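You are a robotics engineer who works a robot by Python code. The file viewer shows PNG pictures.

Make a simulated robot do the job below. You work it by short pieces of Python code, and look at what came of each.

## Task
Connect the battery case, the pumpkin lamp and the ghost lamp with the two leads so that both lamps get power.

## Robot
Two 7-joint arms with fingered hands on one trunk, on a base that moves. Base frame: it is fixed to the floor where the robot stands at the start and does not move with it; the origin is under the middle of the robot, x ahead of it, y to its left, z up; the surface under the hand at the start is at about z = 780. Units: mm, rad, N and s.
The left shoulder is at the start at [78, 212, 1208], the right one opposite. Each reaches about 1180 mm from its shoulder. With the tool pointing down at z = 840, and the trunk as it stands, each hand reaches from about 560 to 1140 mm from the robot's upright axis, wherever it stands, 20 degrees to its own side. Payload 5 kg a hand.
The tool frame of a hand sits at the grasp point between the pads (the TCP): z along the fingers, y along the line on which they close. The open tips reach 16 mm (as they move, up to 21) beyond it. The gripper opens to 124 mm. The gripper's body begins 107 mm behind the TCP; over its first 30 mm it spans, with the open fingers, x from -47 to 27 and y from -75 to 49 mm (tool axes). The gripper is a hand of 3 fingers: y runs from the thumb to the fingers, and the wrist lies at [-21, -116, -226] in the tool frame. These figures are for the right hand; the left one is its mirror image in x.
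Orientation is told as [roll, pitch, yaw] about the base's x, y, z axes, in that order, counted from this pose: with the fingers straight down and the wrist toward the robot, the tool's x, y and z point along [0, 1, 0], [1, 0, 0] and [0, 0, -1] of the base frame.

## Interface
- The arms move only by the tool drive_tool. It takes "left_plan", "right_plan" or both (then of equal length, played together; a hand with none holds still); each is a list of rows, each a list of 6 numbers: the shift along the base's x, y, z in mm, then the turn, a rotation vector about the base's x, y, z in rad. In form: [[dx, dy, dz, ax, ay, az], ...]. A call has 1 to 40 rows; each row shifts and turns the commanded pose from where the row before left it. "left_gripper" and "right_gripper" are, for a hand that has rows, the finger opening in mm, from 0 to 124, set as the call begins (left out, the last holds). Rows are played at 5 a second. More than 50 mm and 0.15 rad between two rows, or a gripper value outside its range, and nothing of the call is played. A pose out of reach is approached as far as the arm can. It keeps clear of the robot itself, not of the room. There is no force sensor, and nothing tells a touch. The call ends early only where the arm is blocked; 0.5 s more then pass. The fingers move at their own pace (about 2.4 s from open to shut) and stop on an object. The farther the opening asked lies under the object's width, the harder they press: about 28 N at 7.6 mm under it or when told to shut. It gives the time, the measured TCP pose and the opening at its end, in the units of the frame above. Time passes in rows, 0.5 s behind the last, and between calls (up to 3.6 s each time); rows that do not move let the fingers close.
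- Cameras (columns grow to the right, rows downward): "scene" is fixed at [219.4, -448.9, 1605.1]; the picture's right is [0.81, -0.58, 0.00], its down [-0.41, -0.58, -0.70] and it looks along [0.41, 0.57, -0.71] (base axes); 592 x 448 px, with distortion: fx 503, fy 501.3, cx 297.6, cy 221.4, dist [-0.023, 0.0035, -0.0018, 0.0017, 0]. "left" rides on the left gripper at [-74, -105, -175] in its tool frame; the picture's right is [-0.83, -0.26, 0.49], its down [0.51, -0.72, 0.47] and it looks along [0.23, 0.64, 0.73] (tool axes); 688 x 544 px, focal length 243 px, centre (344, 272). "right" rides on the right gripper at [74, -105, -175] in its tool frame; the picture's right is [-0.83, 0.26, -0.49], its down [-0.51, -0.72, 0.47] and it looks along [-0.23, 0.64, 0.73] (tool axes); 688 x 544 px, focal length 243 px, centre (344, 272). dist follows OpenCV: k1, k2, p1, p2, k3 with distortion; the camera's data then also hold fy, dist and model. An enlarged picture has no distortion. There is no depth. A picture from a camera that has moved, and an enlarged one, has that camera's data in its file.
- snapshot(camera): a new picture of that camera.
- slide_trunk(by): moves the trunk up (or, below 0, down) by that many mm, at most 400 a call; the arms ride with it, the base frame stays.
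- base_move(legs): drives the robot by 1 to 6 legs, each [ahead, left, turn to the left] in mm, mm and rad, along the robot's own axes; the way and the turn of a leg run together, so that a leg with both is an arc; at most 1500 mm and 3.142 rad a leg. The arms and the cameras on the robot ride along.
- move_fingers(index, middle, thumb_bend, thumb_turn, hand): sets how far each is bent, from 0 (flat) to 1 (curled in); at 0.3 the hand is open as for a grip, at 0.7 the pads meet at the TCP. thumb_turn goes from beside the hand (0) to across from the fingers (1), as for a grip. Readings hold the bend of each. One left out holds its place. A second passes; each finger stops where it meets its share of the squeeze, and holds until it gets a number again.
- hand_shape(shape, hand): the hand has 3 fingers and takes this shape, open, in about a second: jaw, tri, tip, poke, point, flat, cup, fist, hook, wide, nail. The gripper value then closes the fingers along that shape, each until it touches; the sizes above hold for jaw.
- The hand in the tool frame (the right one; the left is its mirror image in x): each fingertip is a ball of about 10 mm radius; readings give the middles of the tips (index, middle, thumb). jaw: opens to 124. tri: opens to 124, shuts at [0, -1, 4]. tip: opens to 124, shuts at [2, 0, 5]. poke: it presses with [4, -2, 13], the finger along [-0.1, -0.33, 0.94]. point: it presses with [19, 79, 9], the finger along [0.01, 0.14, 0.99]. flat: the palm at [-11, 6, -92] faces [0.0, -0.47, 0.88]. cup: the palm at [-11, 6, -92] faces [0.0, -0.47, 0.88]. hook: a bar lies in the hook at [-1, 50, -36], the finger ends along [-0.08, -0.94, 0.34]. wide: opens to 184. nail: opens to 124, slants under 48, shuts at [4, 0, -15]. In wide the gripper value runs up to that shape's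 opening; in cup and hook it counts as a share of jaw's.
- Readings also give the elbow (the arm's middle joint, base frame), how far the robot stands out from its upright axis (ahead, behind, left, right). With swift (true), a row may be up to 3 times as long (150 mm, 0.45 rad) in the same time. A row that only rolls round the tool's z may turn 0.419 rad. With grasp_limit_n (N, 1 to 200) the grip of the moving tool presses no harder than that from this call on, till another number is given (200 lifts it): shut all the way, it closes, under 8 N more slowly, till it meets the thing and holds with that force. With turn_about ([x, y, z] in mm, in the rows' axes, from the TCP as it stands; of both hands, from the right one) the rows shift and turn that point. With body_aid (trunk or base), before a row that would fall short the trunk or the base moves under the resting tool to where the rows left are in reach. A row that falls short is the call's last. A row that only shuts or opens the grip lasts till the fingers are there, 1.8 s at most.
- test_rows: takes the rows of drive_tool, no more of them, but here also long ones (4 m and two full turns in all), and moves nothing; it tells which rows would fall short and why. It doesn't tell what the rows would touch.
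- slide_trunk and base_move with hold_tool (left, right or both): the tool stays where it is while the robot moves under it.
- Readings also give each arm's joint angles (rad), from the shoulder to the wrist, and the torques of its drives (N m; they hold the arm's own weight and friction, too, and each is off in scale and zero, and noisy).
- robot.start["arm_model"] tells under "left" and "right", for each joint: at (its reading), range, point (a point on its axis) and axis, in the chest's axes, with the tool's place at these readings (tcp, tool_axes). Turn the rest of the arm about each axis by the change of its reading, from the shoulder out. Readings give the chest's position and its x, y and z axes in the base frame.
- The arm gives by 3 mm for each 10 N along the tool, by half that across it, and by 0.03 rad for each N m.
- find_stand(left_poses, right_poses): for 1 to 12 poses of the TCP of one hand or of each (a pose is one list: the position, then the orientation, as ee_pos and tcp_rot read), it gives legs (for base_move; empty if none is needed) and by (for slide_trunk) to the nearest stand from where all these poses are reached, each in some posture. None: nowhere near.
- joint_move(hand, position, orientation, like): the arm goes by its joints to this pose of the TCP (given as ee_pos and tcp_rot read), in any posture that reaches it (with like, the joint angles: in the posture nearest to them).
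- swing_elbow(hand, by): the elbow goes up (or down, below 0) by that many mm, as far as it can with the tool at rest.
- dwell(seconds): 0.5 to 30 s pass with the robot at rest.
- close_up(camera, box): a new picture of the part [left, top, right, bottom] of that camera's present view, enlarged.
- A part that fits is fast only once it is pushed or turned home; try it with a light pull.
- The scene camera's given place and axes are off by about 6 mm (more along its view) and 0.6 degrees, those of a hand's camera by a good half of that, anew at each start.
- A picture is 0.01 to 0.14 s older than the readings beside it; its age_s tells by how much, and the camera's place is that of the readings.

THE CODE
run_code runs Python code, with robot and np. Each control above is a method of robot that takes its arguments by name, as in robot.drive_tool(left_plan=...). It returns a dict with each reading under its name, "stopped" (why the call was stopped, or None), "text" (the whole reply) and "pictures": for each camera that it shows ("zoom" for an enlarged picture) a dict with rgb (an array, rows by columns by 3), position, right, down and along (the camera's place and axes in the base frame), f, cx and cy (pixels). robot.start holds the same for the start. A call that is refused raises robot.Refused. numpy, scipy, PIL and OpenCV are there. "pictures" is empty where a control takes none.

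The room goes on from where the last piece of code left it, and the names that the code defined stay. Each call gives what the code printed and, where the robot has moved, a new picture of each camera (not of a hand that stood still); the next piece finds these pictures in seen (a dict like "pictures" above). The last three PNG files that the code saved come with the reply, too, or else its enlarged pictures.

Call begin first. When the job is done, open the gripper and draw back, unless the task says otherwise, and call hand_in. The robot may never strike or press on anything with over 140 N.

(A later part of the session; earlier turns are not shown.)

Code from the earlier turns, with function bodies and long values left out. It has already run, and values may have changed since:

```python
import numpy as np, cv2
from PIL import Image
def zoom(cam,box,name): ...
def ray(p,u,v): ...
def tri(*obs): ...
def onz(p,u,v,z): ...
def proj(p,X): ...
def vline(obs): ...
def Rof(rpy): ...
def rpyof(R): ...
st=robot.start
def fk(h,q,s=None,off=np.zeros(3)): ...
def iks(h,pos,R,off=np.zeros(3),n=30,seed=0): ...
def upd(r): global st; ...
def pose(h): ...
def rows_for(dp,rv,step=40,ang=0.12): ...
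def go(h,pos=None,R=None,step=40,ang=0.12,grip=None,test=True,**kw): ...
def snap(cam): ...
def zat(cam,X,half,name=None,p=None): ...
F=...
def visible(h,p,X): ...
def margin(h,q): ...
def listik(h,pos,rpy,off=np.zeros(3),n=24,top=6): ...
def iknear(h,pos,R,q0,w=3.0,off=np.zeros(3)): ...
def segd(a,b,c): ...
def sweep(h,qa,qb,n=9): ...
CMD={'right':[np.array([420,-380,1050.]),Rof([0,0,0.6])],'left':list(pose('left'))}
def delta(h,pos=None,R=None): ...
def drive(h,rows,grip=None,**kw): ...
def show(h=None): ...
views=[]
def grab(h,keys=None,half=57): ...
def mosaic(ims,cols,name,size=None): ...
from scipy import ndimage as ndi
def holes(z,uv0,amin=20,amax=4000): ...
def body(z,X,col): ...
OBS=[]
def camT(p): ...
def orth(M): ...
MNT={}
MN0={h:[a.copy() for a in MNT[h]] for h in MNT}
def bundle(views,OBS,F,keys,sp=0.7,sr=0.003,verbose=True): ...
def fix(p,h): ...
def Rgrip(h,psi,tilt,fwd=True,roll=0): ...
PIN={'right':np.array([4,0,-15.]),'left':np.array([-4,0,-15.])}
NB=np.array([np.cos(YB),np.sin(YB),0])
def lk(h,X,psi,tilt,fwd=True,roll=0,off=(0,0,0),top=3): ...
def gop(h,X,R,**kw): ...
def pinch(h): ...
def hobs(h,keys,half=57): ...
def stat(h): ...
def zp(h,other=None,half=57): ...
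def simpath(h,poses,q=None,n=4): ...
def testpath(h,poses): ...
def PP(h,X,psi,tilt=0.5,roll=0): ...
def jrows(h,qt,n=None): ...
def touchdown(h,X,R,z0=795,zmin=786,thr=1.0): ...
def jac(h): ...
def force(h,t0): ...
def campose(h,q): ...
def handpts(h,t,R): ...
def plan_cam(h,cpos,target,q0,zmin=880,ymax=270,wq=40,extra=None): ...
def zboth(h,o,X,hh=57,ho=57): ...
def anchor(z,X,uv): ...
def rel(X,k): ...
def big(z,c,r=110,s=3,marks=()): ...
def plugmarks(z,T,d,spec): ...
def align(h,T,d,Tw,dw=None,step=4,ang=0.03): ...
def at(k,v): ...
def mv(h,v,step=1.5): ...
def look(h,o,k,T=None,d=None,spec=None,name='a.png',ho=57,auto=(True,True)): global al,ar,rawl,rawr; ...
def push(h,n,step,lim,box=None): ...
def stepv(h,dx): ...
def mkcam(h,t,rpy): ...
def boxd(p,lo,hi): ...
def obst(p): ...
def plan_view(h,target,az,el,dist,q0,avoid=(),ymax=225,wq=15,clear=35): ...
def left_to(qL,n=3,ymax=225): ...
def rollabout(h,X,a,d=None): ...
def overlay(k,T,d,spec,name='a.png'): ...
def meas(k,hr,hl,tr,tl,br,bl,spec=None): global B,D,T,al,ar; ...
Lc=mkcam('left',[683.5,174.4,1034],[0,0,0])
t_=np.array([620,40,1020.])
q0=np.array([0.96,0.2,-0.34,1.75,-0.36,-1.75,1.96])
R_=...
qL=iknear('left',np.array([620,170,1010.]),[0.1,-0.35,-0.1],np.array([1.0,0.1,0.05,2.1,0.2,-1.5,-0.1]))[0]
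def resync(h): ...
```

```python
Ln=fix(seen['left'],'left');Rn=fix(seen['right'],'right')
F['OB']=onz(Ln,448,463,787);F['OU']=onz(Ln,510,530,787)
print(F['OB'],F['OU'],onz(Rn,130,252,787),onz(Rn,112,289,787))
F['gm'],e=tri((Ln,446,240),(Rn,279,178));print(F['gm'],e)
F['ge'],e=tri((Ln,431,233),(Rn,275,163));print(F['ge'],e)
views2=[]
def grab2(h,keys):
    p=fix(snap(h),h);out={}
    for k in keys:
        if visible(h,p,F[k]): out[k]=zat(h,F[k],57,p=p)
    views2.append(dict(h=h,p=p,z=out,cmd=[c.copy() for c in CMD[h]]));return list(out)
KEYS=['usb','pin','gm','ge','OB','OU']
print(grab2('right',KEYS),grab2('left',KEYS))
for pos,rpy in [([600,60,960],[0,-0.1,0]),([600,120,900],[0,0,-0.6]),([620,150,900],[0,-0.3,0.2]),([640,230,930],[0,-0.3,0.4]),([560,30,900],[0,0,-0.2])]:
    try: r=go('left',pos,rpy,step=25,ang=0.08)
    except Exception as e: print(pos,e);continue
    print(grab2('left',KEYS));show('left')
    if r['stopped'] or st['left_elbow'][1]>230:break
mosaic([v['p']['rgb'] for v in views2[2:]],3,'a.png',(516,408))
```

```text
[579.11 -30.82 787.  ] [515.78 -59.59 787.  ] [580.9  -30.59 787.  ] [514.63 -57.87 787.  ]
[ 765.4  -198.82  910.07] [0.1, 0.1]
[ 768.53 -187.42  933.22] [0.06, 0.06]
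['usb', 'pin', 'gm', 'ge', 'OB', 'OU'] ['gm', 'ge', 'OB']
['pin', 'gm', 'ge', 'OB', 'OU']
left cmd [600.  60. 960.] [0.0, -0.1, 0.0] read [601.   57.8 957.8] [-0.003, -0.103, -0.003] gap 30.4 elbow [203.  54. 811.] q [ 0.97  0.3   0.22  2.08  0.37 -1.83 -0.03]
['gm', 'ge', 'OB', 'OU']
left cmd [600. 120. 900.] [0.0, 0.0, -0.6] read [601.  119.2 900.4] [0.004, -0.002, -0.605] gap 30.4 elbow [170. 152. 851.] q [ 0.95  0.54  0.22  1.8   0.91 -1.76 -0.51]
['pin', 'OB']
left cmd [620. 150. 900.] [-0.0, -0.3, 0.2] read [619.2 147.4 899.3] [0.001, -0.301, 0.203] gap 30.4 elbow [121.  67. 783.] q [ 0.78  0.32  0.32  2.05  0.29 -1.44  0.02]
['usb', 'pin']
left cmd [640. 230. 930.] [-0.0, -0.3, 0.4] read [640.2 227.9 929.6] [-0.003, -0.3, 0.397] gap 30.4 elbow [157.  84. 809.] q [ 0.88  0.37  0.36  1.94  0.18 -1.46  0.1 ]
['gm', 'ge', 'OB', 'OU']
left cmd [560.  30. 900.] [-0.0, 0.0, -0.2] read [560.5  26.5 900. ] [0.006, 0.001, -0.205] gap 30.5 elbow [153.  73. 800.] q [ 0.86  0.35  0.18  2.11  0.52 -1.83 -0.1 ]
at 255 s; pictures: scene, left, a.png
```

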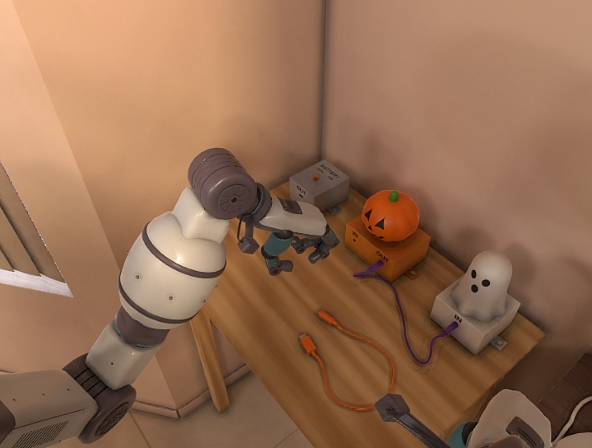

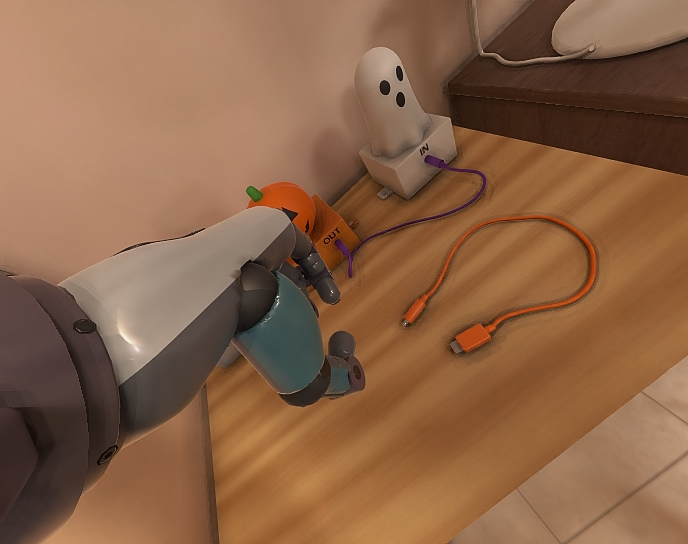

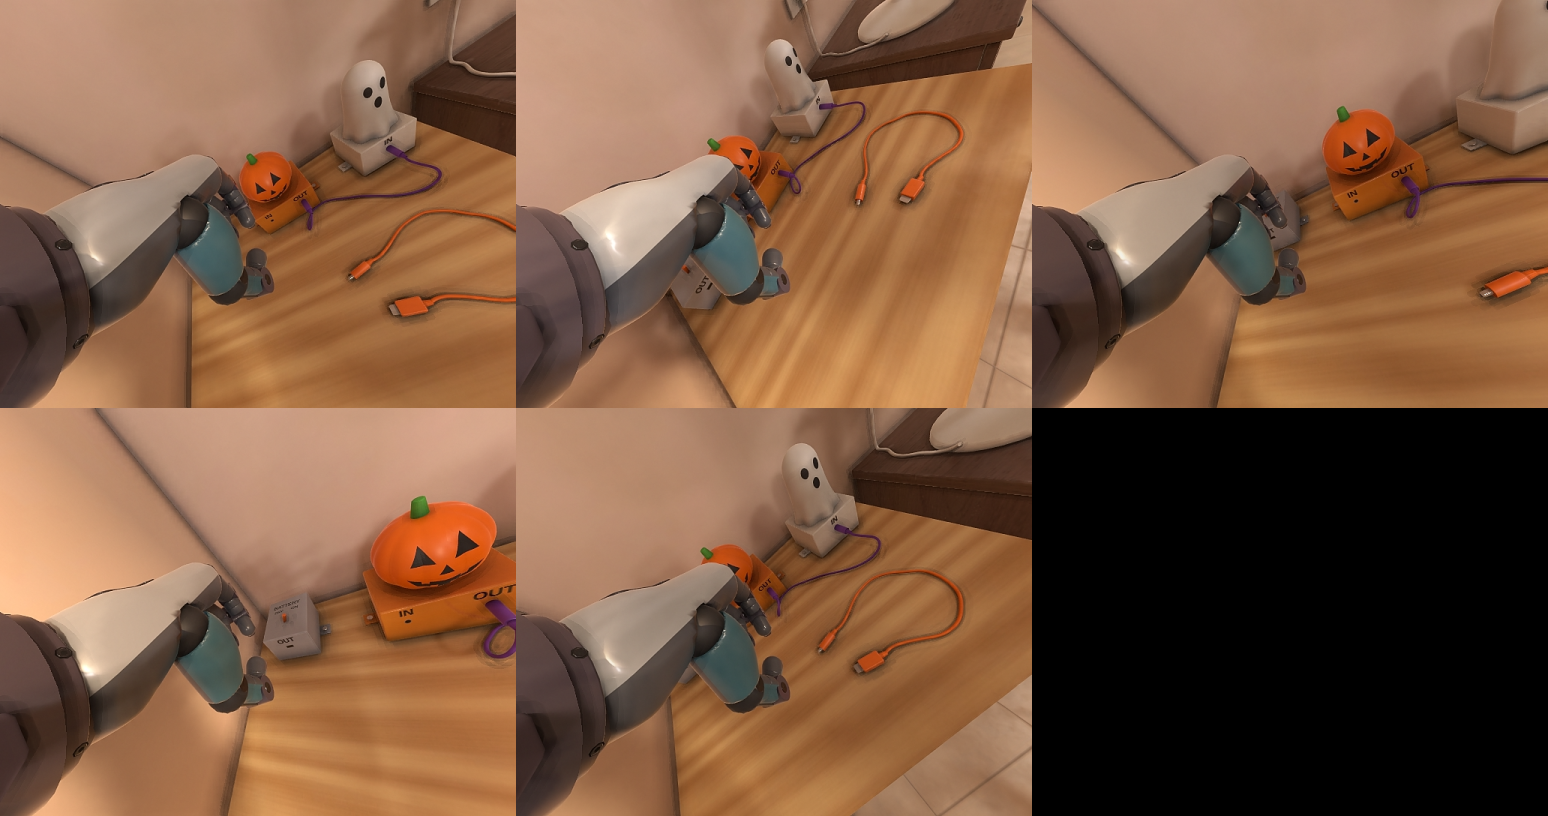

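```python
dl=np.array([0.3,-2.0,-0.5]);CMD['left'][0]=CMD['left'][0]+dl
for v in views2:
    if v['h']=='left':v['cmd'][0]=v['cmd'][0]+dl
def holes2(z,uv0):
    g=ndi.gaussian_filter(z['rgb'][...,0].astype(float),0.7);bg=cv2.medianBlur(z['rgb'][...,0],201).astype(float)
    lab,n=ndi.label(g<0.55*bg);c=[]
    for i in range(1,n+1):
        yy,xx=np.nonzero(lab==i)
        if 200<len(xx)<12000:c.append((np.hypot(xx.mean()-uv0[0],yy.mean()-uv0[1]),xx.mean(),yy.mean(),len(xx)))
    return sorted(c)
allv=views[:8]+views2;OBS2=[(i,k,u,w) for i,k,u,w in OBS if i<8 and k.islower()]
for i,v in enumerate(views2):
    for k,z in v['z'].items():
        zf=dict(z);zf.update({a:v['p'][a] for a in ['position','right','down','along']})
        c=holes2(zf,proj(zf,F[k])) if k in('gm','ge') else holes(zf,proj(zf,F[k])) if k.islower() else body(zf,F[k],'o')
        if c and c[0][0]<60:OBS2.append((i+8,k,c[0][1],c[0][2]));print(i,k,np.round(c[0]),end=' | ')
print()
MN0['left']=[np.array([-74,-105,-175.]),orth(np.array([[-0.83,-0.26,0.49],[0.51,-0.72,0.47],[0.23,0.64,0.73]]).T)]
keys=['usb','pin','pout','gin','gm','ge','OB','OU']
M2,V2,P2_=bundle(allv,OBS2,F,keys,sp=1.0,sr=0.004)
print({k:(P2_[k]-F[k]).round(1) for k in keys})
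```

```text
0 usb [  7. 228. 272. 567.] | 0 pin [  7. 344. 269. 263.] | 0 gm [   1.  344.  273. 1874.] | 0 ge [   8.  342.  267. 1635.] | 0 OB [   5.  350.  278. 7036.] | 0 OU [    8.   345.   284. 13206.] | 1 gm [   5.  347.  280. 2918.] | 1 ge [   6.  340.  279. 2866.] | 1 OB [   20.   357.   260. 15236.] | 2 pin [ 10. 344. 284. 302.] | 2 gm [   8.  351.  284. 4390.] | 2 ge [   8.  340.  281. 5163.] | 2 OB [   14.   359.   273. 12701.] | 2 OU [   30.   373.   293. 31872.] | 3 gm [   9.  353.  283. 2453.] | 3 ge [   6.  347.  281. 3354.] | 3 OB [   5.  355.  279. 8640.] | 3 OU [   20.   362.   287. 19809.] | 4 pin [ 16. 333. 284. 615.] | 4 OB [    8.   397.   267. 45251.] | 5 usb [ 11. 342. 282. 813.] | 5 pin [ 31. 320. 288. 977.] | 6 gm [  22.  335.  294. 4030.] | 6 ge [  28.  325.  294. 4749.] | 6 OB [   7.  348.  283. 9697.] | 6 OU [   20.   354.   297. 23241.] | 
mount [ 3.65 -0.47  1.01  4.63  4.49  4.31 -1.61 -1.03 -3.18  3.94 -0.38  2.13]
[[-0.24 -0.38 -0.26 -0.97  1.21  0.23]
 [-0.23  0.69  0.25  3.07 -0.1  -0.03]
 [-0.33  0.07 -0.23 -0.77  0.64  1.31]
 [ 0.58 -0.59 -0.44 -2.42  0.22 -3.57]
 [ 0.6   0.55  0.76  3.43 -1.81 -2.48]
 [-0.07 -0.16  0.47  2.65 -0.77  1.42]
 [-0.17  0.56 -0.02  1.28  0.3   1.33]
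 [ 0.45  0.73 -0.5  -5.19  0.61 -0.6 ]
 [-0.05 -0.84 -0.2  -0.64 -0.07 -0.15]
 [-0.31  0.87  0.31  1.15  0.82  1.51]
 [ 0.4   0.49 -0.64 -0.06  0.37 -0.54]
 [ 0.23 -0.07  0.07 -0.7   0.84  2.25]
 [-0.53 -0.03 -0.03 -0.01  0.74 -0.78]
 [-0.18 -0.36  0.47 -1.93 -0.36  0.68]
 [-0.09 -2.02  0.01  1.24 -0.44 -4.77]]
rms 0.24278960848179001
usb [725.98 248.27 817.78]
pin [733.99  68.12 818.22]
pout [737.13 -11.9  818.74]
gin [ 744.75 -200.92  820.07]
gm [ 763.89 -200.82  911.19]
ge [ 767.86 -188.29  935.23]
OB [579.4  -35.3  787.37]
OU [513.19 -63.05 787.29]
{'usb': array([ 1. ,  0.3, -0.8]), 'pin': array([ 0.8,  0.1, -0.4]), 'pout': array([ 0.6, -0. , -0.3]), 'gin': array([ 0.1, -0.1,  0.1]), 'gm': array([-1.5, -2. ,  1.1]), 'ge': array([-0.7, -0.9,  2. ]), 'OB': array([ 0.3, -4.5,  0.4]), 'OU': array([-2.6, -3.5,  0.3])}
at 255 s; pictures: none, as the robot has not moved
```

```python
MNT['left']=M2['left'];MNT['right']=M2['right']
for k in keys:F[k]=P2_[k].copy()
z1=fix(zat('left',F['OU'],57,'a.png',p=fix(snap('left'),'left')),'left')
z2=fix(zat('right',F['OU'],57,'b.png',p=fix(snap('right'),'right')),'right')
z3=views2[5]['z']['usb'];Image.fromarray(big(z3,(342,282),70,5)).save('c.png')
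```

```text
at 255 s; pictures: a.png, b.png, c.png
```

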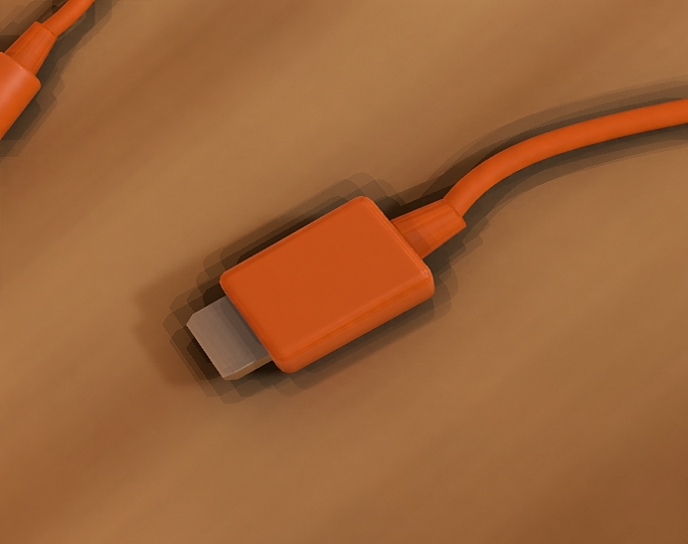

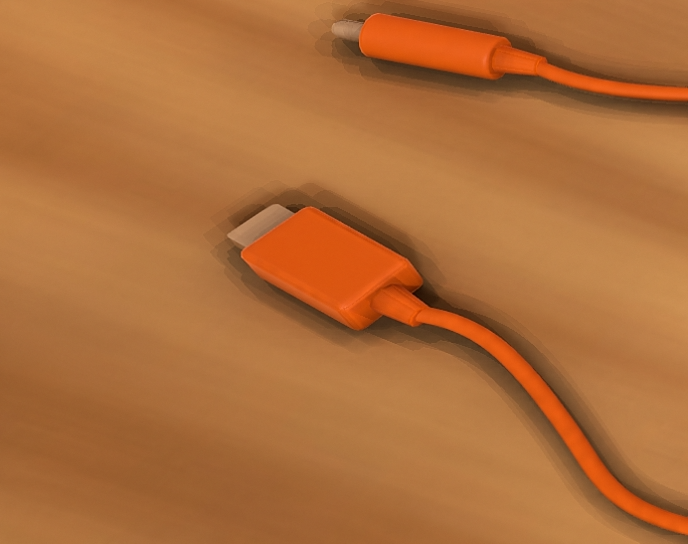

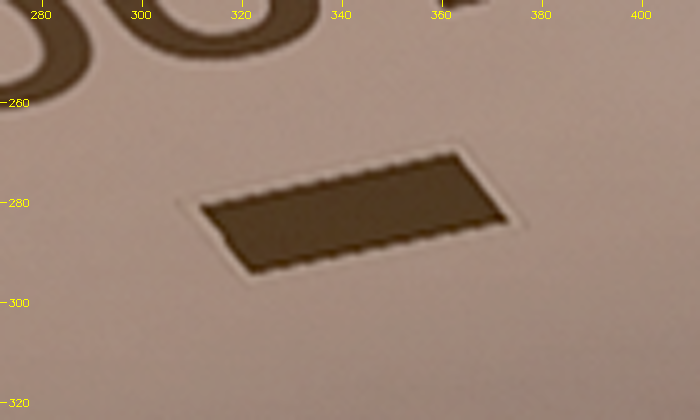

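```python
c={}
for n,a,b in [('FR',(219,277),(310,205)),('BR',(363,194),(412,261)),('BL',(433,272),(345,310)),('FL',(281,363),(240,251)),('tR',(187,320),(277,204)),('tL',(222,377),(227,235))]:
    c[n],e=tri((z1,*a),(z2,*b));print(n,c[n],e)
d=(c['FR']+c['FL']-c['BR']-c['BL'])/2;print('len',np.linalg.norm(d),'w',np.linalg.norm(c['FR']-c['FL']),np.linalg.norm(c['BR']-c['BL']),'tw',np.linalg.norm(c['tR']-c['tL']));psi=np.degrees(np.arctan2(d[1],d[0]));CU=(c['FR']+c['FL']+c['BR']+c['BL'])/4;print(psi,CU)
v=views2[5];z3f=dict(z3);t,R=v['cmd'];Rc=R@MNT['left'][1];z3f.update(position=t+R@MNT['left'][0],right=Rc[:,0],down=Rc[:,1],along=Rc[:,2])
def onface(z,u,v,k):
    o,d=ray(z,u,v);return rel(o+d*((F[k]-o)@NB)/(d@NB),k)
for uv in [(311.5,280.5),(363,270),(373.5,284),(322,294.5)]:print(onface(z3f,*uv,'usb'))
def PB(h,X,psi,tilt=0.0):
    R=Rgrip(h,np.radians(psi),tilt,False);return (np.array(X,float)-R@PIN[h],R)
path=[PB('left',[CU[0],CU[1],840],psi),PB('left',[CU[0],CU[1],790],psi),PB('left',[500,30,830],85),PB('left',[510,110,830],50),PB('left',[560,150,815],5),PB('left',[630,145,795],-15)]
simpath('left',path);testpath('left',path)
```

```text
FR [524.28 -45.91 792.57] [0.19, 0.19]
BR [520.87 -74.26 791.9 ] [0.16, 0.16]
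BL [504.09 -72.52 793.  ] [0.02, 0.02]
FL [507.46 -43.62 793.1 ] [0.51, 0.51]
tR [523.04 -36.73 788.14] [0.17, 0.17]
tL [511.85 -34.62 788.31] [0.04, 0.04]
len 28.826292036450134 w 16.979621831472134 16.905148028604625 tw 11.387537161257391
83.24581291318121 [514.17 -59.08 792.64]
[-0.    6.82  2.74]
[-0.   -6.36  2.57]
[ 0.   -6.23 -3.1 ]
[ 0.    7.06 -3.04]
[515. -55. 825.] [ 0.67  0.24  0.06  2.24  0.31 -1.74  0.02] e 0.0 m 0.27 elbow [ 75.  17. 754.] wrist [ 402.  -20. 1051.]
[515. -55. 775.] [ 0.59  0.23  0.05  2.19  0.29 -1.61 -0.  ] e 0.0 m 0.32 elbow [ 41.  12. 746.] wrist [ 402.  -20. 1001.]
[500.  34. 815.] [ 0.6   0.32  0.22  2.21  0.44 -1.69 -0.05] e 0.0 m 0.30 elbow [ 44.  59. 760.] wrist [ 387.   65. 1041.]
[513. 113. 815.] [ 0.67  0.51  0.32  1.93  0.98 -1.7  -0.63] e 0.0 m 0.30 elbow [ 66. 146. 806.] wrist [ 438.  204. 1041.]
[564. 150. 800.] [ 0.96  0.63  0.1   1.47  1.26 -1.93 -1.36] e 0.0 m 0.07 elbow [166. 187. 875.] wrist [ 575.  268. 1026.]
[634. 144. 780.] [ 1.23  0.6  -0.15  1.1   1.22 -2.01 -1.75] e 0.0 m 0.00 elbow [256. 168. 929.] wrist [ 684.  250. 1006.]
every row is in reach
at 255 s; pictures: scene
```

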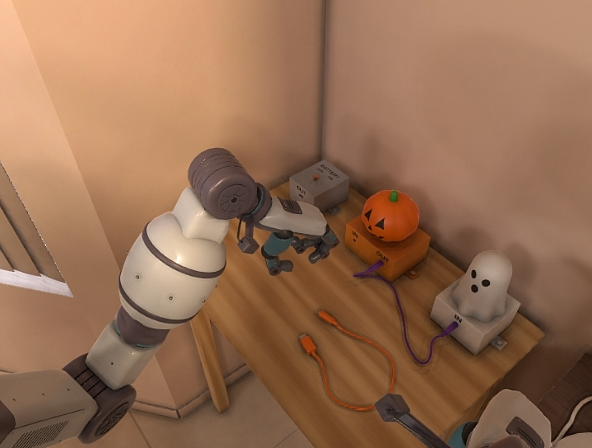

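```python
p_,R_=PB('left',[CU[0],CU[1],845],psi,0.2);go('left',p_,R_,step=25,ang=0.08,grip=30)
p_,R_=PB('left',[CU[0],CU[1],812],psi,0.2);go('left',p_,R_,step=12);show('left')
z1=zp('left');Image.fromarray(z1['rgb']).save('a.png');print(proj(z1,CU),st['left_fingertips'])
z2=fix(zat('right',CU,57,'b.png',p=fix(snap('right'),'right')),'right')
```

```text
left cmd [514.98 -52.22 798.09] [0.2, 0.0, -0.118] read [513.9 -53.4 798.4] [0.198, 0.001, -0.118] gap 30.5 elbow [ 58.  40. 759.] q [ 0.63  0.3  -0.09  2.24  0.13 -1.67  0.03]
[437.62 305.64] [[-4.4, 25.6, -15.2], [12.9, -4.3, -57.0], [-2.6, -25.3, -17.8]]
at 258 s; pictures: scene, left, a.png, b.png
```

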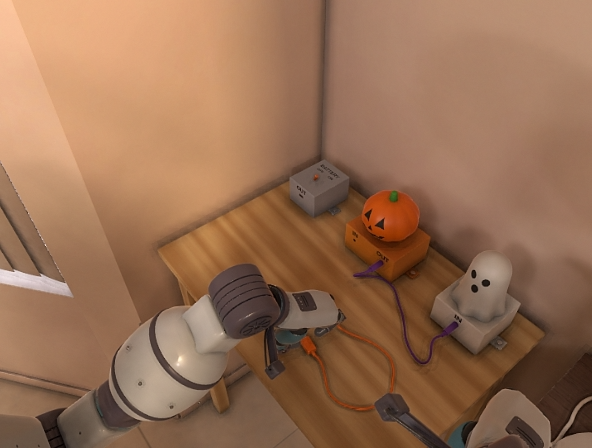

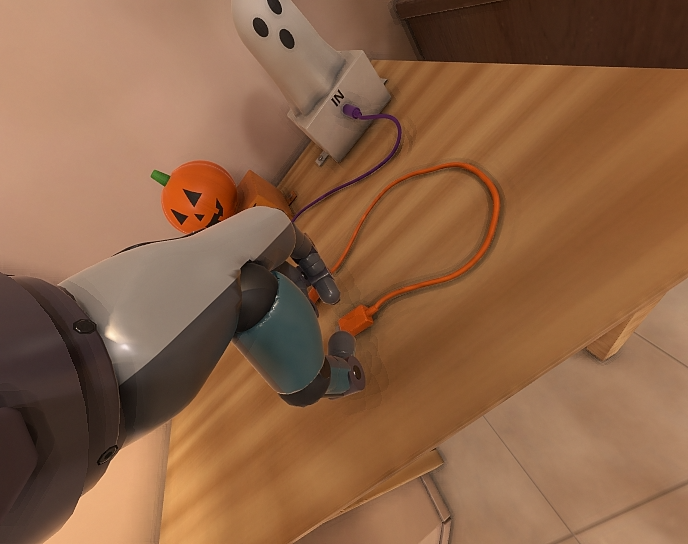

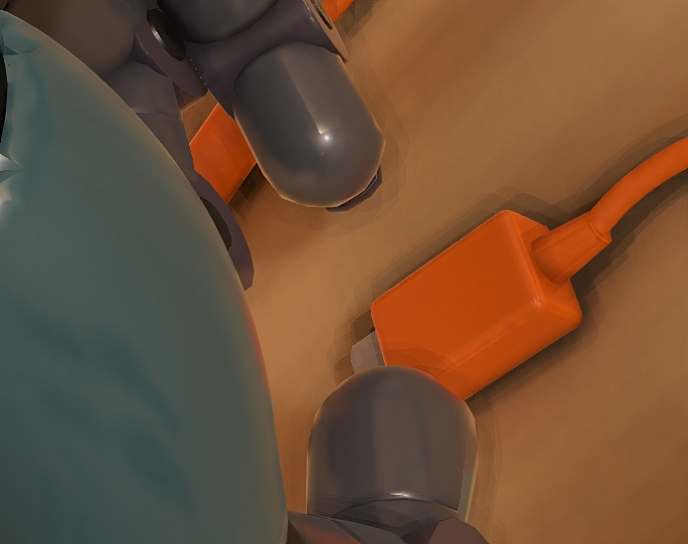

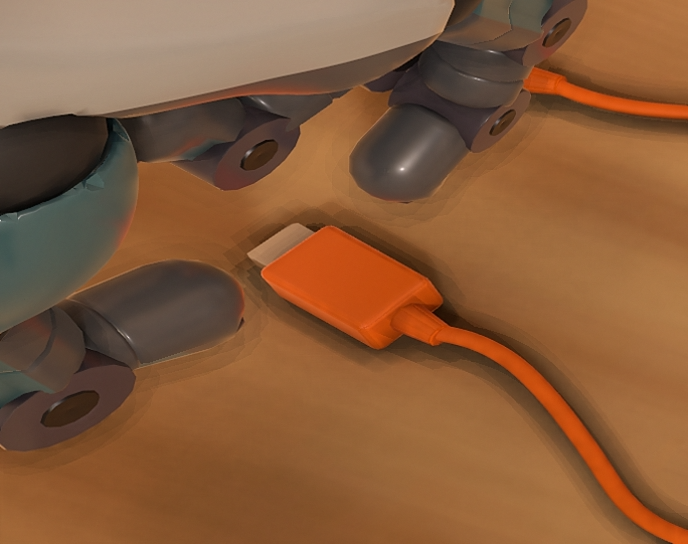

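```python
CU2=onz(z1,456,302,792.6);print(CU2)
touchdown('left',CU2,R_,zmin=786)
ims=[zp('left')['rgb']]
drive('left',[[0]*6]*7,0,grasp_limit_n=6);stat('left');ims.append(zp('left')['rgb'])
drive('left',[[0,0,3,0,0,0]]*2);drive('left',[[0]*6]*4,0,grasp_limit_n=15);stat('left');ims.append(zp('left')['rgb'])
drive('left',[[0,0,8,0,0,0]]*3);stat('left');ims.append(zp('left')['rgb'])
mosaic(ims,2,'a.png')
```

```text
[512.5  -62.09 792.6 ]
z 793.5 F [0.02 0.79 0.43]
z 792.0 F [-0.57  1.16  1.  ]
z 790.5 F [-1.19  1.12  3.58]
pinch [512.5  -62.09 790.5 ] fk-cmd [-0.93  0.99 -0.04] rd-cmd [-0.41 -0.07  0.21] tau [24.    7.59  1.96  8.34 -0.24  1.42 -0.09] tips [-5.7, 14.8, -14.9] [-2.8, -18.9, -17.0] gap 13.5
pinch [512.5  -62.09 796.5 ] fk-cmd [-0.9   0.98 -1.18] rd-cmd [-0.61  0.43 -0.59] tau [28.11  8.43  3.54  9.09 -0.2   2.26 -0.1 ] tips [-5.4, 15.4, -14.6] [-3.0, -18.6, -15.9] gap 12.9
pinch [512.5  -62.09 820.5 ] fk-cmd [-0.44 -0.11 -0.29] rd-cmd [ 0.39 -0.27  0.81] tau [28.62  7.9   1.6   8.39 -0.26  2.21  0.01] tips [-5.4, 15.4, -14.6] [-3.0, -18.6, -15.9] gap 12.9
at 266 s; pictures: scene, left, a.png
```

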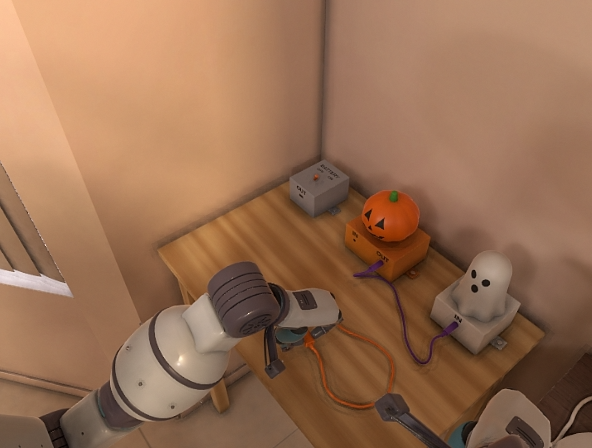

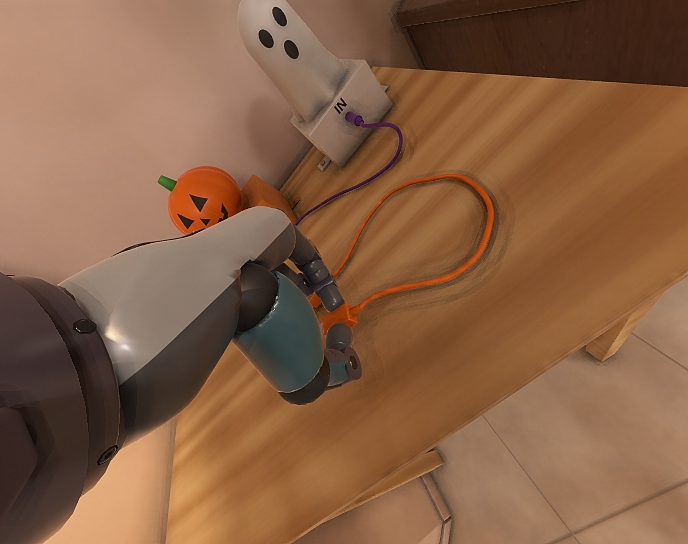

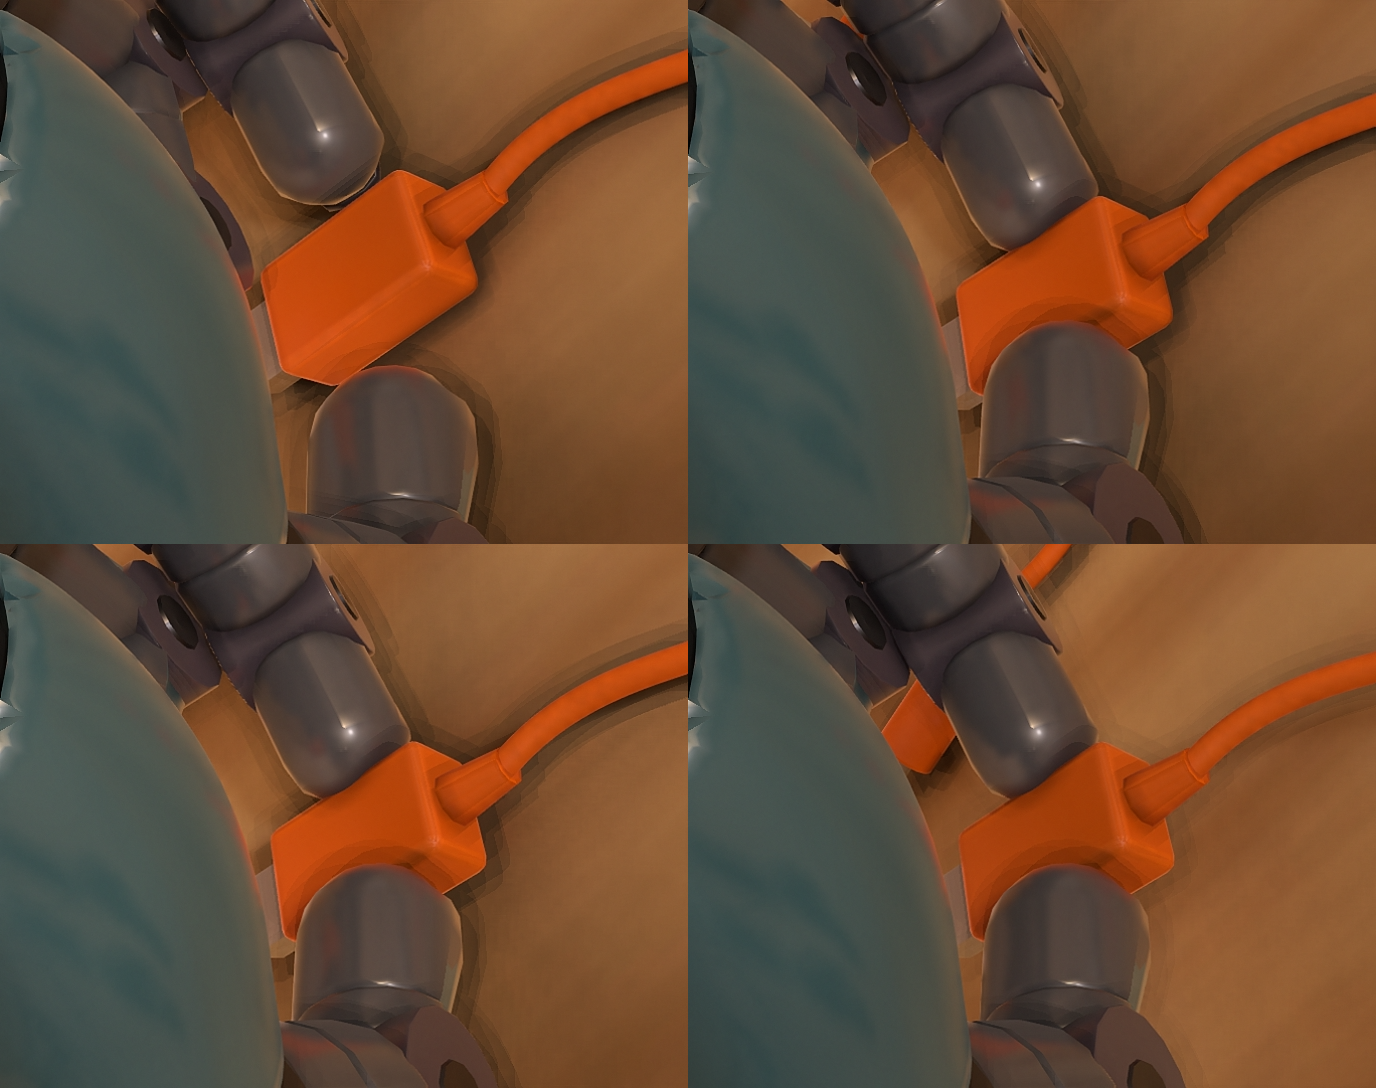

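```python
ims=[]
path=[PB('left',[490,60,812],85,0.2),PB('left',[490,135,812],50,0.2),PB('left',[540,150,808],5,0.2),PB('left',[610,135,800],-15,0.2)]
testpath('left',path)
for p_,R_ in path:
    r=go('left',p_,R_,step=12,ang=0.07);show('left');print(st['stands out'][2]+st['robot x, y, heading'][1])
    ims.append(snap('right')['rgb'][60:400,:400])
    if r['stopped'] or st['left_elbow'][1]>255:break
mosaic(ims,2,'a.png')
```

```text
every row is in reach
left cmd [490.6   66.87 798.09] [0.2, 0.0, -0.087] read [489.6  68.6 797.5] [0.197, 0.0, -0.087] gap 12.9 elbow [ 12.  94. 771.] q [ 0.53  0.41  0.16  2.23  0.32 -1.6  -0.06]
176.3
left cmd [494.44 140.29 798.09] [0.2, 0.0, -0.698] read [492.6 139.9 798.4] [0.203, 0.005, -0.699] gap 12.9 elbow [ -6. 192. 829.] q [ 0.48  0.63  0.31  2.04  0.96 -1.46 -0.67]
295.3
left cmd [546.87 150.6  794.09] [0.2, 0.0, -1.484] read [543.5 150.7 794.2] [0.202, -0.001, -1.484] gap 11.7 elbow [ 89. 239. 884.] q [ 0.77  0.77  0.08  1.65  1.4  -1.65 -1.41]
363.3
left cmd [616.67 133.21 786.09] [0.2, 0.0, -1.833] read [616.6 134.6 785.3] [0.199, 0.0, -1.832] gap 12.3 elbow [192. 222. 924.] q [ 1.08  0.74 -0.21  1.33  1.45 -1.78 -1.75]
351.3
at 277 s; pictures: scene, left, a.png
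```

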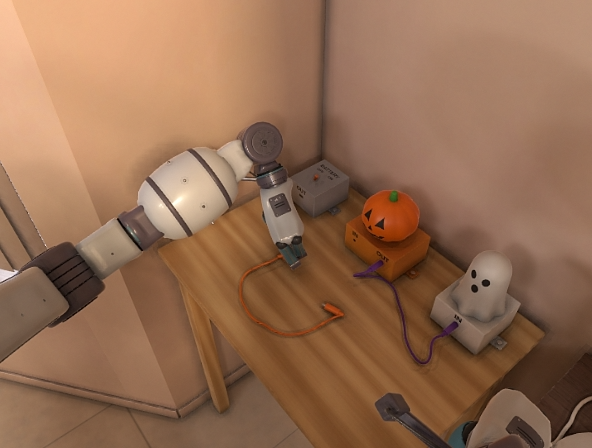

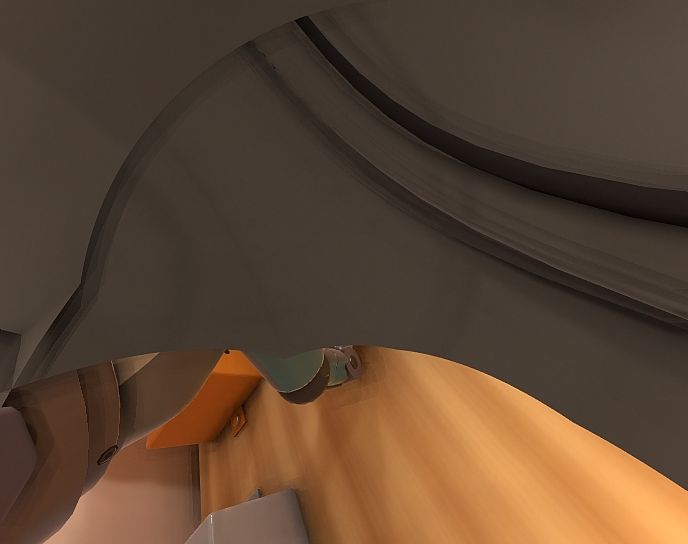

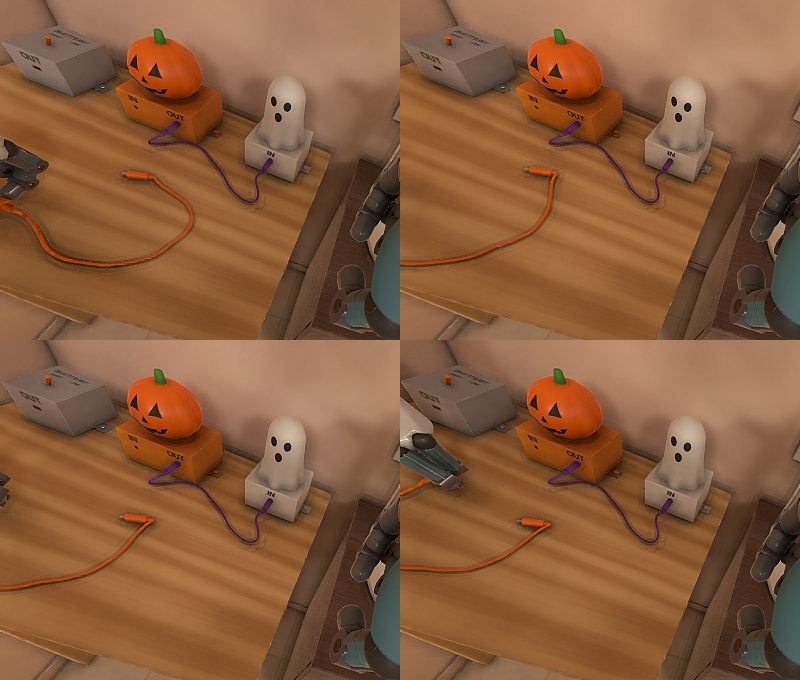

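```python
print(st['left_joint torques'])
R_=CMD['left'][1];gop('left',[610,130,795],R_,step=3);gop('left',[610,130,792],R_,step=1.5);stat('left')
drive('left',[[0]*6]*5,30)
gop('left',[610,125,835],R_,step=10)
for p_,R_ in [PB('left',[600,80,880],40,0.1),PB('left',[600,130,900],100,0.0)]:
    r=go('left',p_,R_,step=20,ang=0.09);show('left');print(st['stands out'][2]+st['robot x, y, heading'][1])
z=zoom('scene',[225,225,375,345],'a.png')
```

```text
[47.57, 24.65, 8.03, 8.38, 0.68, 0.82, 0.04]
pinch [610. 130. 792.] fk-cmd [-0.8   0.19  0.35] rd-cmd [-0.57  0.19  0.01] tau [46.99 23.92  8.18  7.3   0.73  0.84 -0.1 ] tips [-6.0, 14.6, -13.7] [-3.6, -18.3, -16.3] gap 11.8
left cmd [604.2   83.52 865.47] [0.1, 0.0, -0.873] read [603.6  84.1 866.5] [0.098, 0.005, -0.871] gap 30.5 elbow [130. 248. 920.] q [ 0.91  0.82 -0.11  1.79  1.2  -1.44 -0.6 ]
337.2
left cmd [599.31 133.94 885.  ] [0.0, 0.0, 0.175] read [598.3 135.4 883.8] [-0.001, 0.001, 0.177] gap 30.5 elbow [108. 225. 884.] q [ 0.83  0.75  0.    1.96  0.6  -1.57  0.41]
317.3
at 288 s; pictures: scene, left, a.png
```

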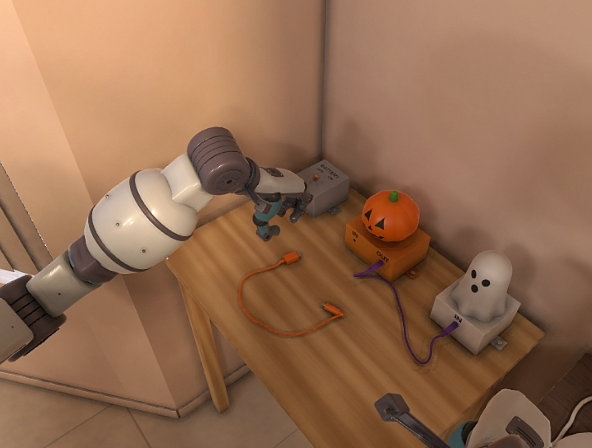

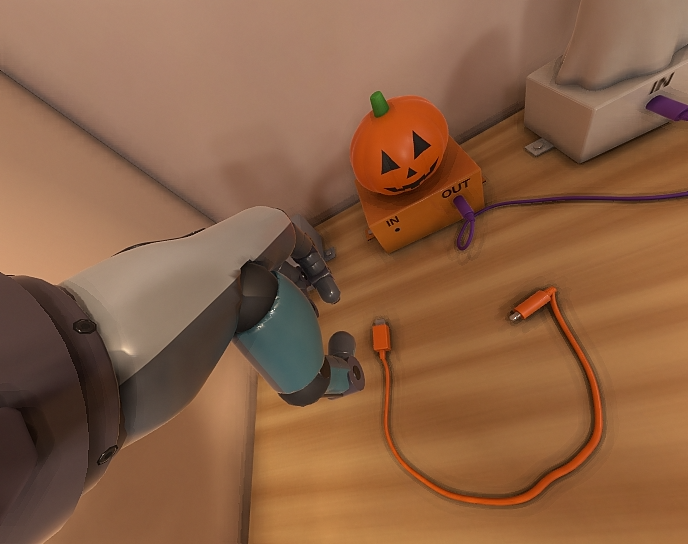

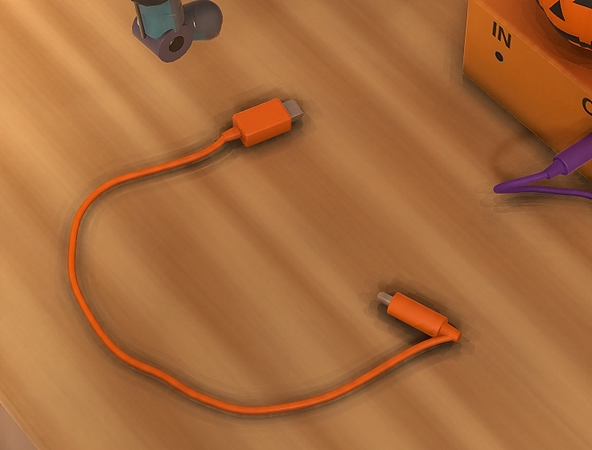

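```python
Ln=fix(snap('left'),'left');X0=onz(Ln,381,336,790);z1=fix(zat('left',X0,57,'a.png',p=Ln),'left');print(X0)
upd(robot.swing_elbow(hand='left',by=-90));show('left')
path=[PP('left',[590,130,900],-50,0.3),PP('left',[X0[0],X0[1],840],-15,0.55),PP('left',[X0[0],X0[1],790],-15,0.55),PP('left',[630,200,830],-5,0.55),PP('left',[685,246,822],2.5,0.55),PP('left',[712,248,822],8,0.45)]
simpath('left',path);testpath('left',path)
```

```text
[613.66 130.16 790.  ]
left cmd [599.31 133.94 885.  ] [0.0, 0.0, 0.175] read [598.2 135.9 883.8] [-0.001, 0.001, 0.177] gap 30.5 elbow [181.  34. 800.] q [ 0.92  0.26  0.34  1.96  0.22 -1.78 -0.09]
[590. 130. 884.] [ 0.91  0.07  0.46  2.06 -0.   -1.75  0.3 ] e 0.0 m 0.26 elbow [182. -47. 780.] wrist [ 446.  122. 1094.]
[618. 129. 825.] [ 0.85 -0.19  0.49  2.03 -0.42 -1.38  0.82] e 0.0 m 0.21 elbow [ 154. -170.  771.] wrist [ 457.   52. 1006.]
[618. 129. 775.] [ 0.8  -0.2   0.51  1.97 -0.4  -1.28  0.85] e 0.0 m 0.20 elbow [ 130. -175.  762.] wrist [457.  52. 956.]
[634. 200. 815.] [ 0.92 -0.14  0.56  1.9  -0.52 -1.34  0.94] e 0.0 m 0.26 elbow [ 186. -146.  782.] wrist [489.  96. 996.]
[689. 246. 807.] [ 1.04 -0.09  0.58  1.68 -0.64 -1.28  1.1 ] e 0.0 m 0.32 elbow [ 235. -119.  809.] wrist [559. 125. 988.]
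[715. 248. 807.] [ 1.14 -0.07  0.56  1.54 -0.8  -1.35  1.19] e 0.0 m 0.33 elbow [ 273. -112.  837.] wrist [ 615.  117. 1001.]
every row is in reach
at 290 s; pictures: scene, a.png
```

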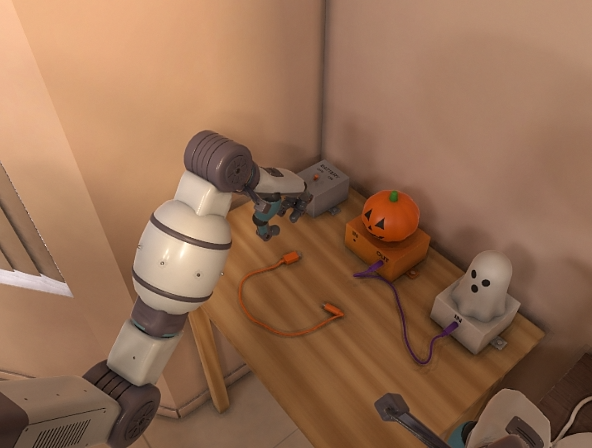

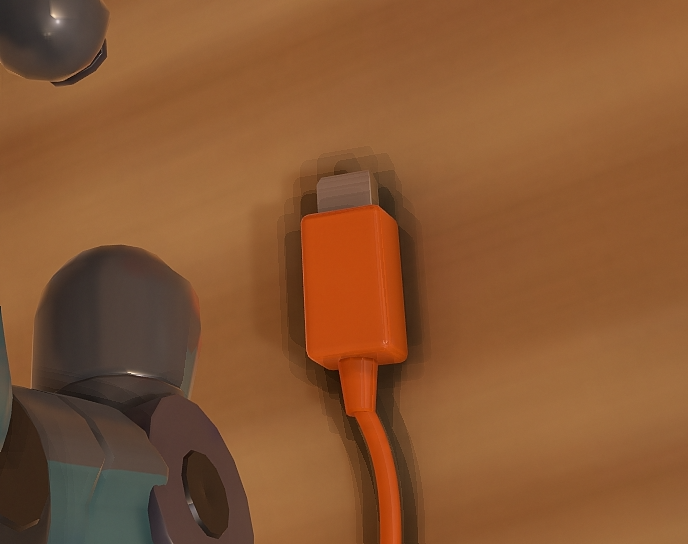

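```python
cs=np.array([onz(z1,*uv,792.6) for uv in [(301,215),(379,205),(386,348),(306,358)]]);d=(cs[0]+cs[1]-cs[2]-cs[3])/2;psi=np.degrees(np.arctan2(d[1],d[0]));CU=cs.mean(0);print(psi,CU,np.linalg.norm(d))
for p_,R_ in [PP('left',[590,130,900],-50,0.3),PP('left',[CU[0],CU[1],850],psi,0.55),PP('left',[CU[0],CU[1],814],psi,0.55)]:
    r=go('left',p_,R_,step=20,ang=0.09,grip=30);show('left')
    if r['stopped']:break
z1=zp('left');Image.fromarray(z1['rgb']).save('a.png');print(proj(z1,CU))
t,R=CMD['left'];print([proj(z1,t+R@np.array(ft)) for ft in st['left_fingertips']])
```

```text
-10.111829030409188 [612.21 131.07 792.6 ] 28.83656233541039
left cmd [590.39 129.53 884.49] [-0.3, 0.0, 0.698] read [591.3 130.1 882.5] [-0.3, 0.0, 0.694] gap 30.5 elbow [152.  17. 779.] q [ 0.84  0.22  0.37  2.05  0.12 -1.74  0.47]
left cmd [616.57 130.29 835.12] [-0.55, 0.0, 1.394] read [615.  131.9 833.5] [-0.55, 0.002, 1.395] gap 30.5 elbow [ 98.  15. 756.] q [ 0.73  0.23  0.16  2.03 -0.27 -1.59  1.34]
left cmd [616.57 130.29 799.12] [-0.55, 0.0, 1.394] read [615.2 131.8 797.3] [-0.551, 0.002, 1.394] gap 30.5 elbow [ 81.  10. 753.] q [ 0.68  0.22  0.16  1.99 -0.28 -1.51  1.37]
[351.75 350.45]
[array([311.85, 138.63]), array([ 60.42, 245.31]), array([390.47, 443.47])]
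at 295 s; pictures: scene, left, a.png
```

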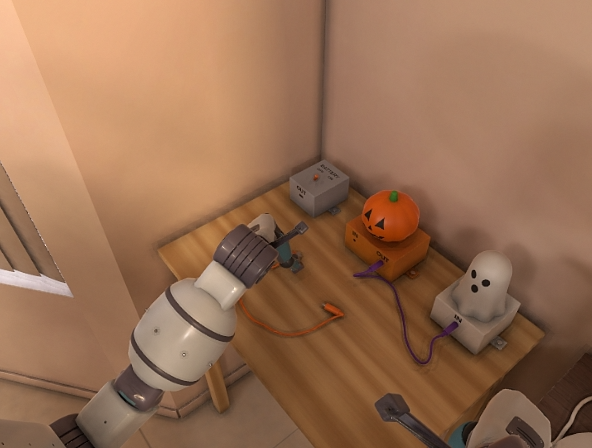

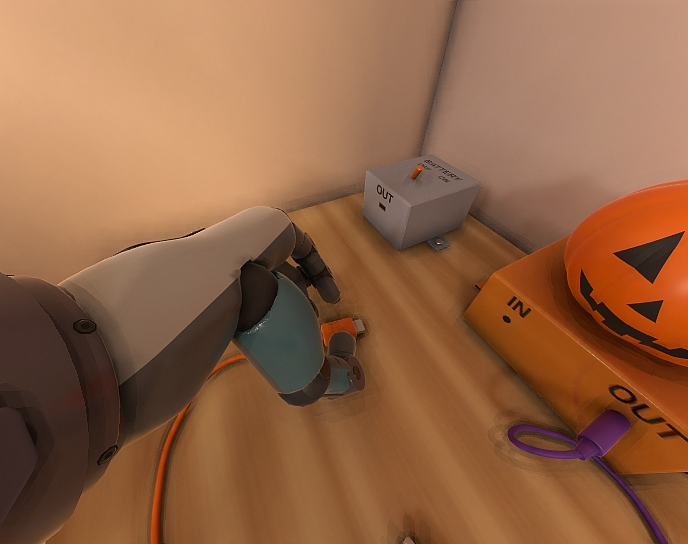

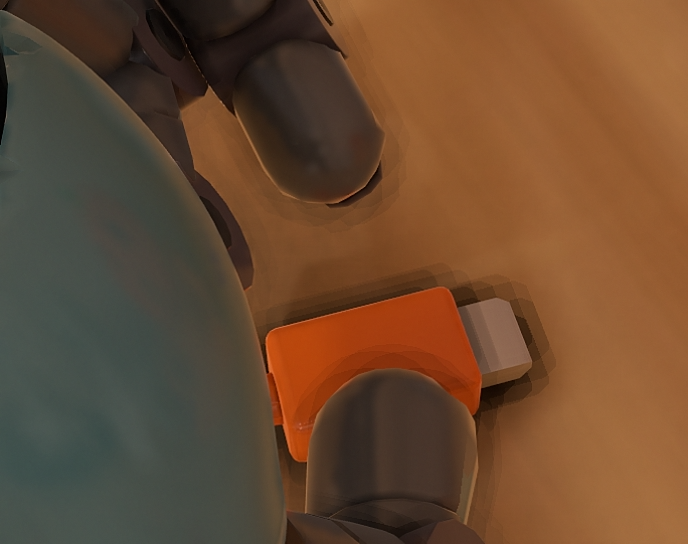

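```python
cs=np.array([onz(z1,*uv,792.6) for uv in [(449,285),(482,384),(287,430),(265,331)]]);d=(cs[0]+cs[1]-cs[2]-cs[3])/2;psi=np.degrees(np.arctan2(d[1],d[0]));CU=cs.mean(0);print(psi,CU,np.linalg.norm(d));d/=np.linalg.norm(d)
Rg=Rgrip('left',np.radians(psi),0.55)
touchdown('left',CU-1.5*d+1.0*np.array([-d[1],d[0],0]),Rg,zmin=787)
ims=[zp('left')['rgb']]
drive('left',[[0]*6]*7,0,grasp_limit_n=6);stat('left');ims.append(zp('left')['rgb'])
drive('left',[[0,0,3,0,0,0]]*2);drive('left',[[0]*6]*4,0,grasp_limit_n=20);stat('left');ims.append(zp('left')['rgb'])
drive('left',[[0,0,8,0,0,0]]*3);stat('left');ims.append(zp('left')['rgb'])
mosaic(ims,2,'a.png')
```

```text
-9.975968715345097 [614.52 128.97 792.6 ] 29.311899166831964
z 793.5 F [-0.73 -0.76  0.37]
z 792.0 F [-2.35 -1.4   1.46]
z 790.5 F [ 0.32 -0.35  1.66]
z 789.0 F [ 1.94 -0.27  4.71]
pinch [613.22 130.21 789.  ] fk-cmd [-1.09  1.54  1.75] rd-cmd [-2.28  1.65  0.18] tau [28.93 10.41  1.28  9.5  -0.79  1.72 -0.15] tips [-6.8, 14.1, -14.7] [-4.3, -20.5, -16.8] gap 12.5
pinch [613.22 130.21 795.  ] fk-cmd [ 0.14  1.55 -0.88] rd-cmd [ 0.12  2.35 -1.72] tau [32.75 11.71  1.14 11.48 -0.62  2.45 -0.08] tips [-6.7, 13.8, -13.6] [-3.5, -20.2, -17.2] gap 11.4
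pinch [613.22 130.21 819.  ] fk-cmd [-0.5   1.28 -0.62] rd-cmd [-1.98  1.45 -0.02] tau [34.76 12.91  0.75 10.95 -0.7   2.28 -0.21] tips [-6.7, 13.8, -13.6] [-3.5, -20.2, -17.2] gap 11.4
at 304 s; pictures: scene, left, a.png
```

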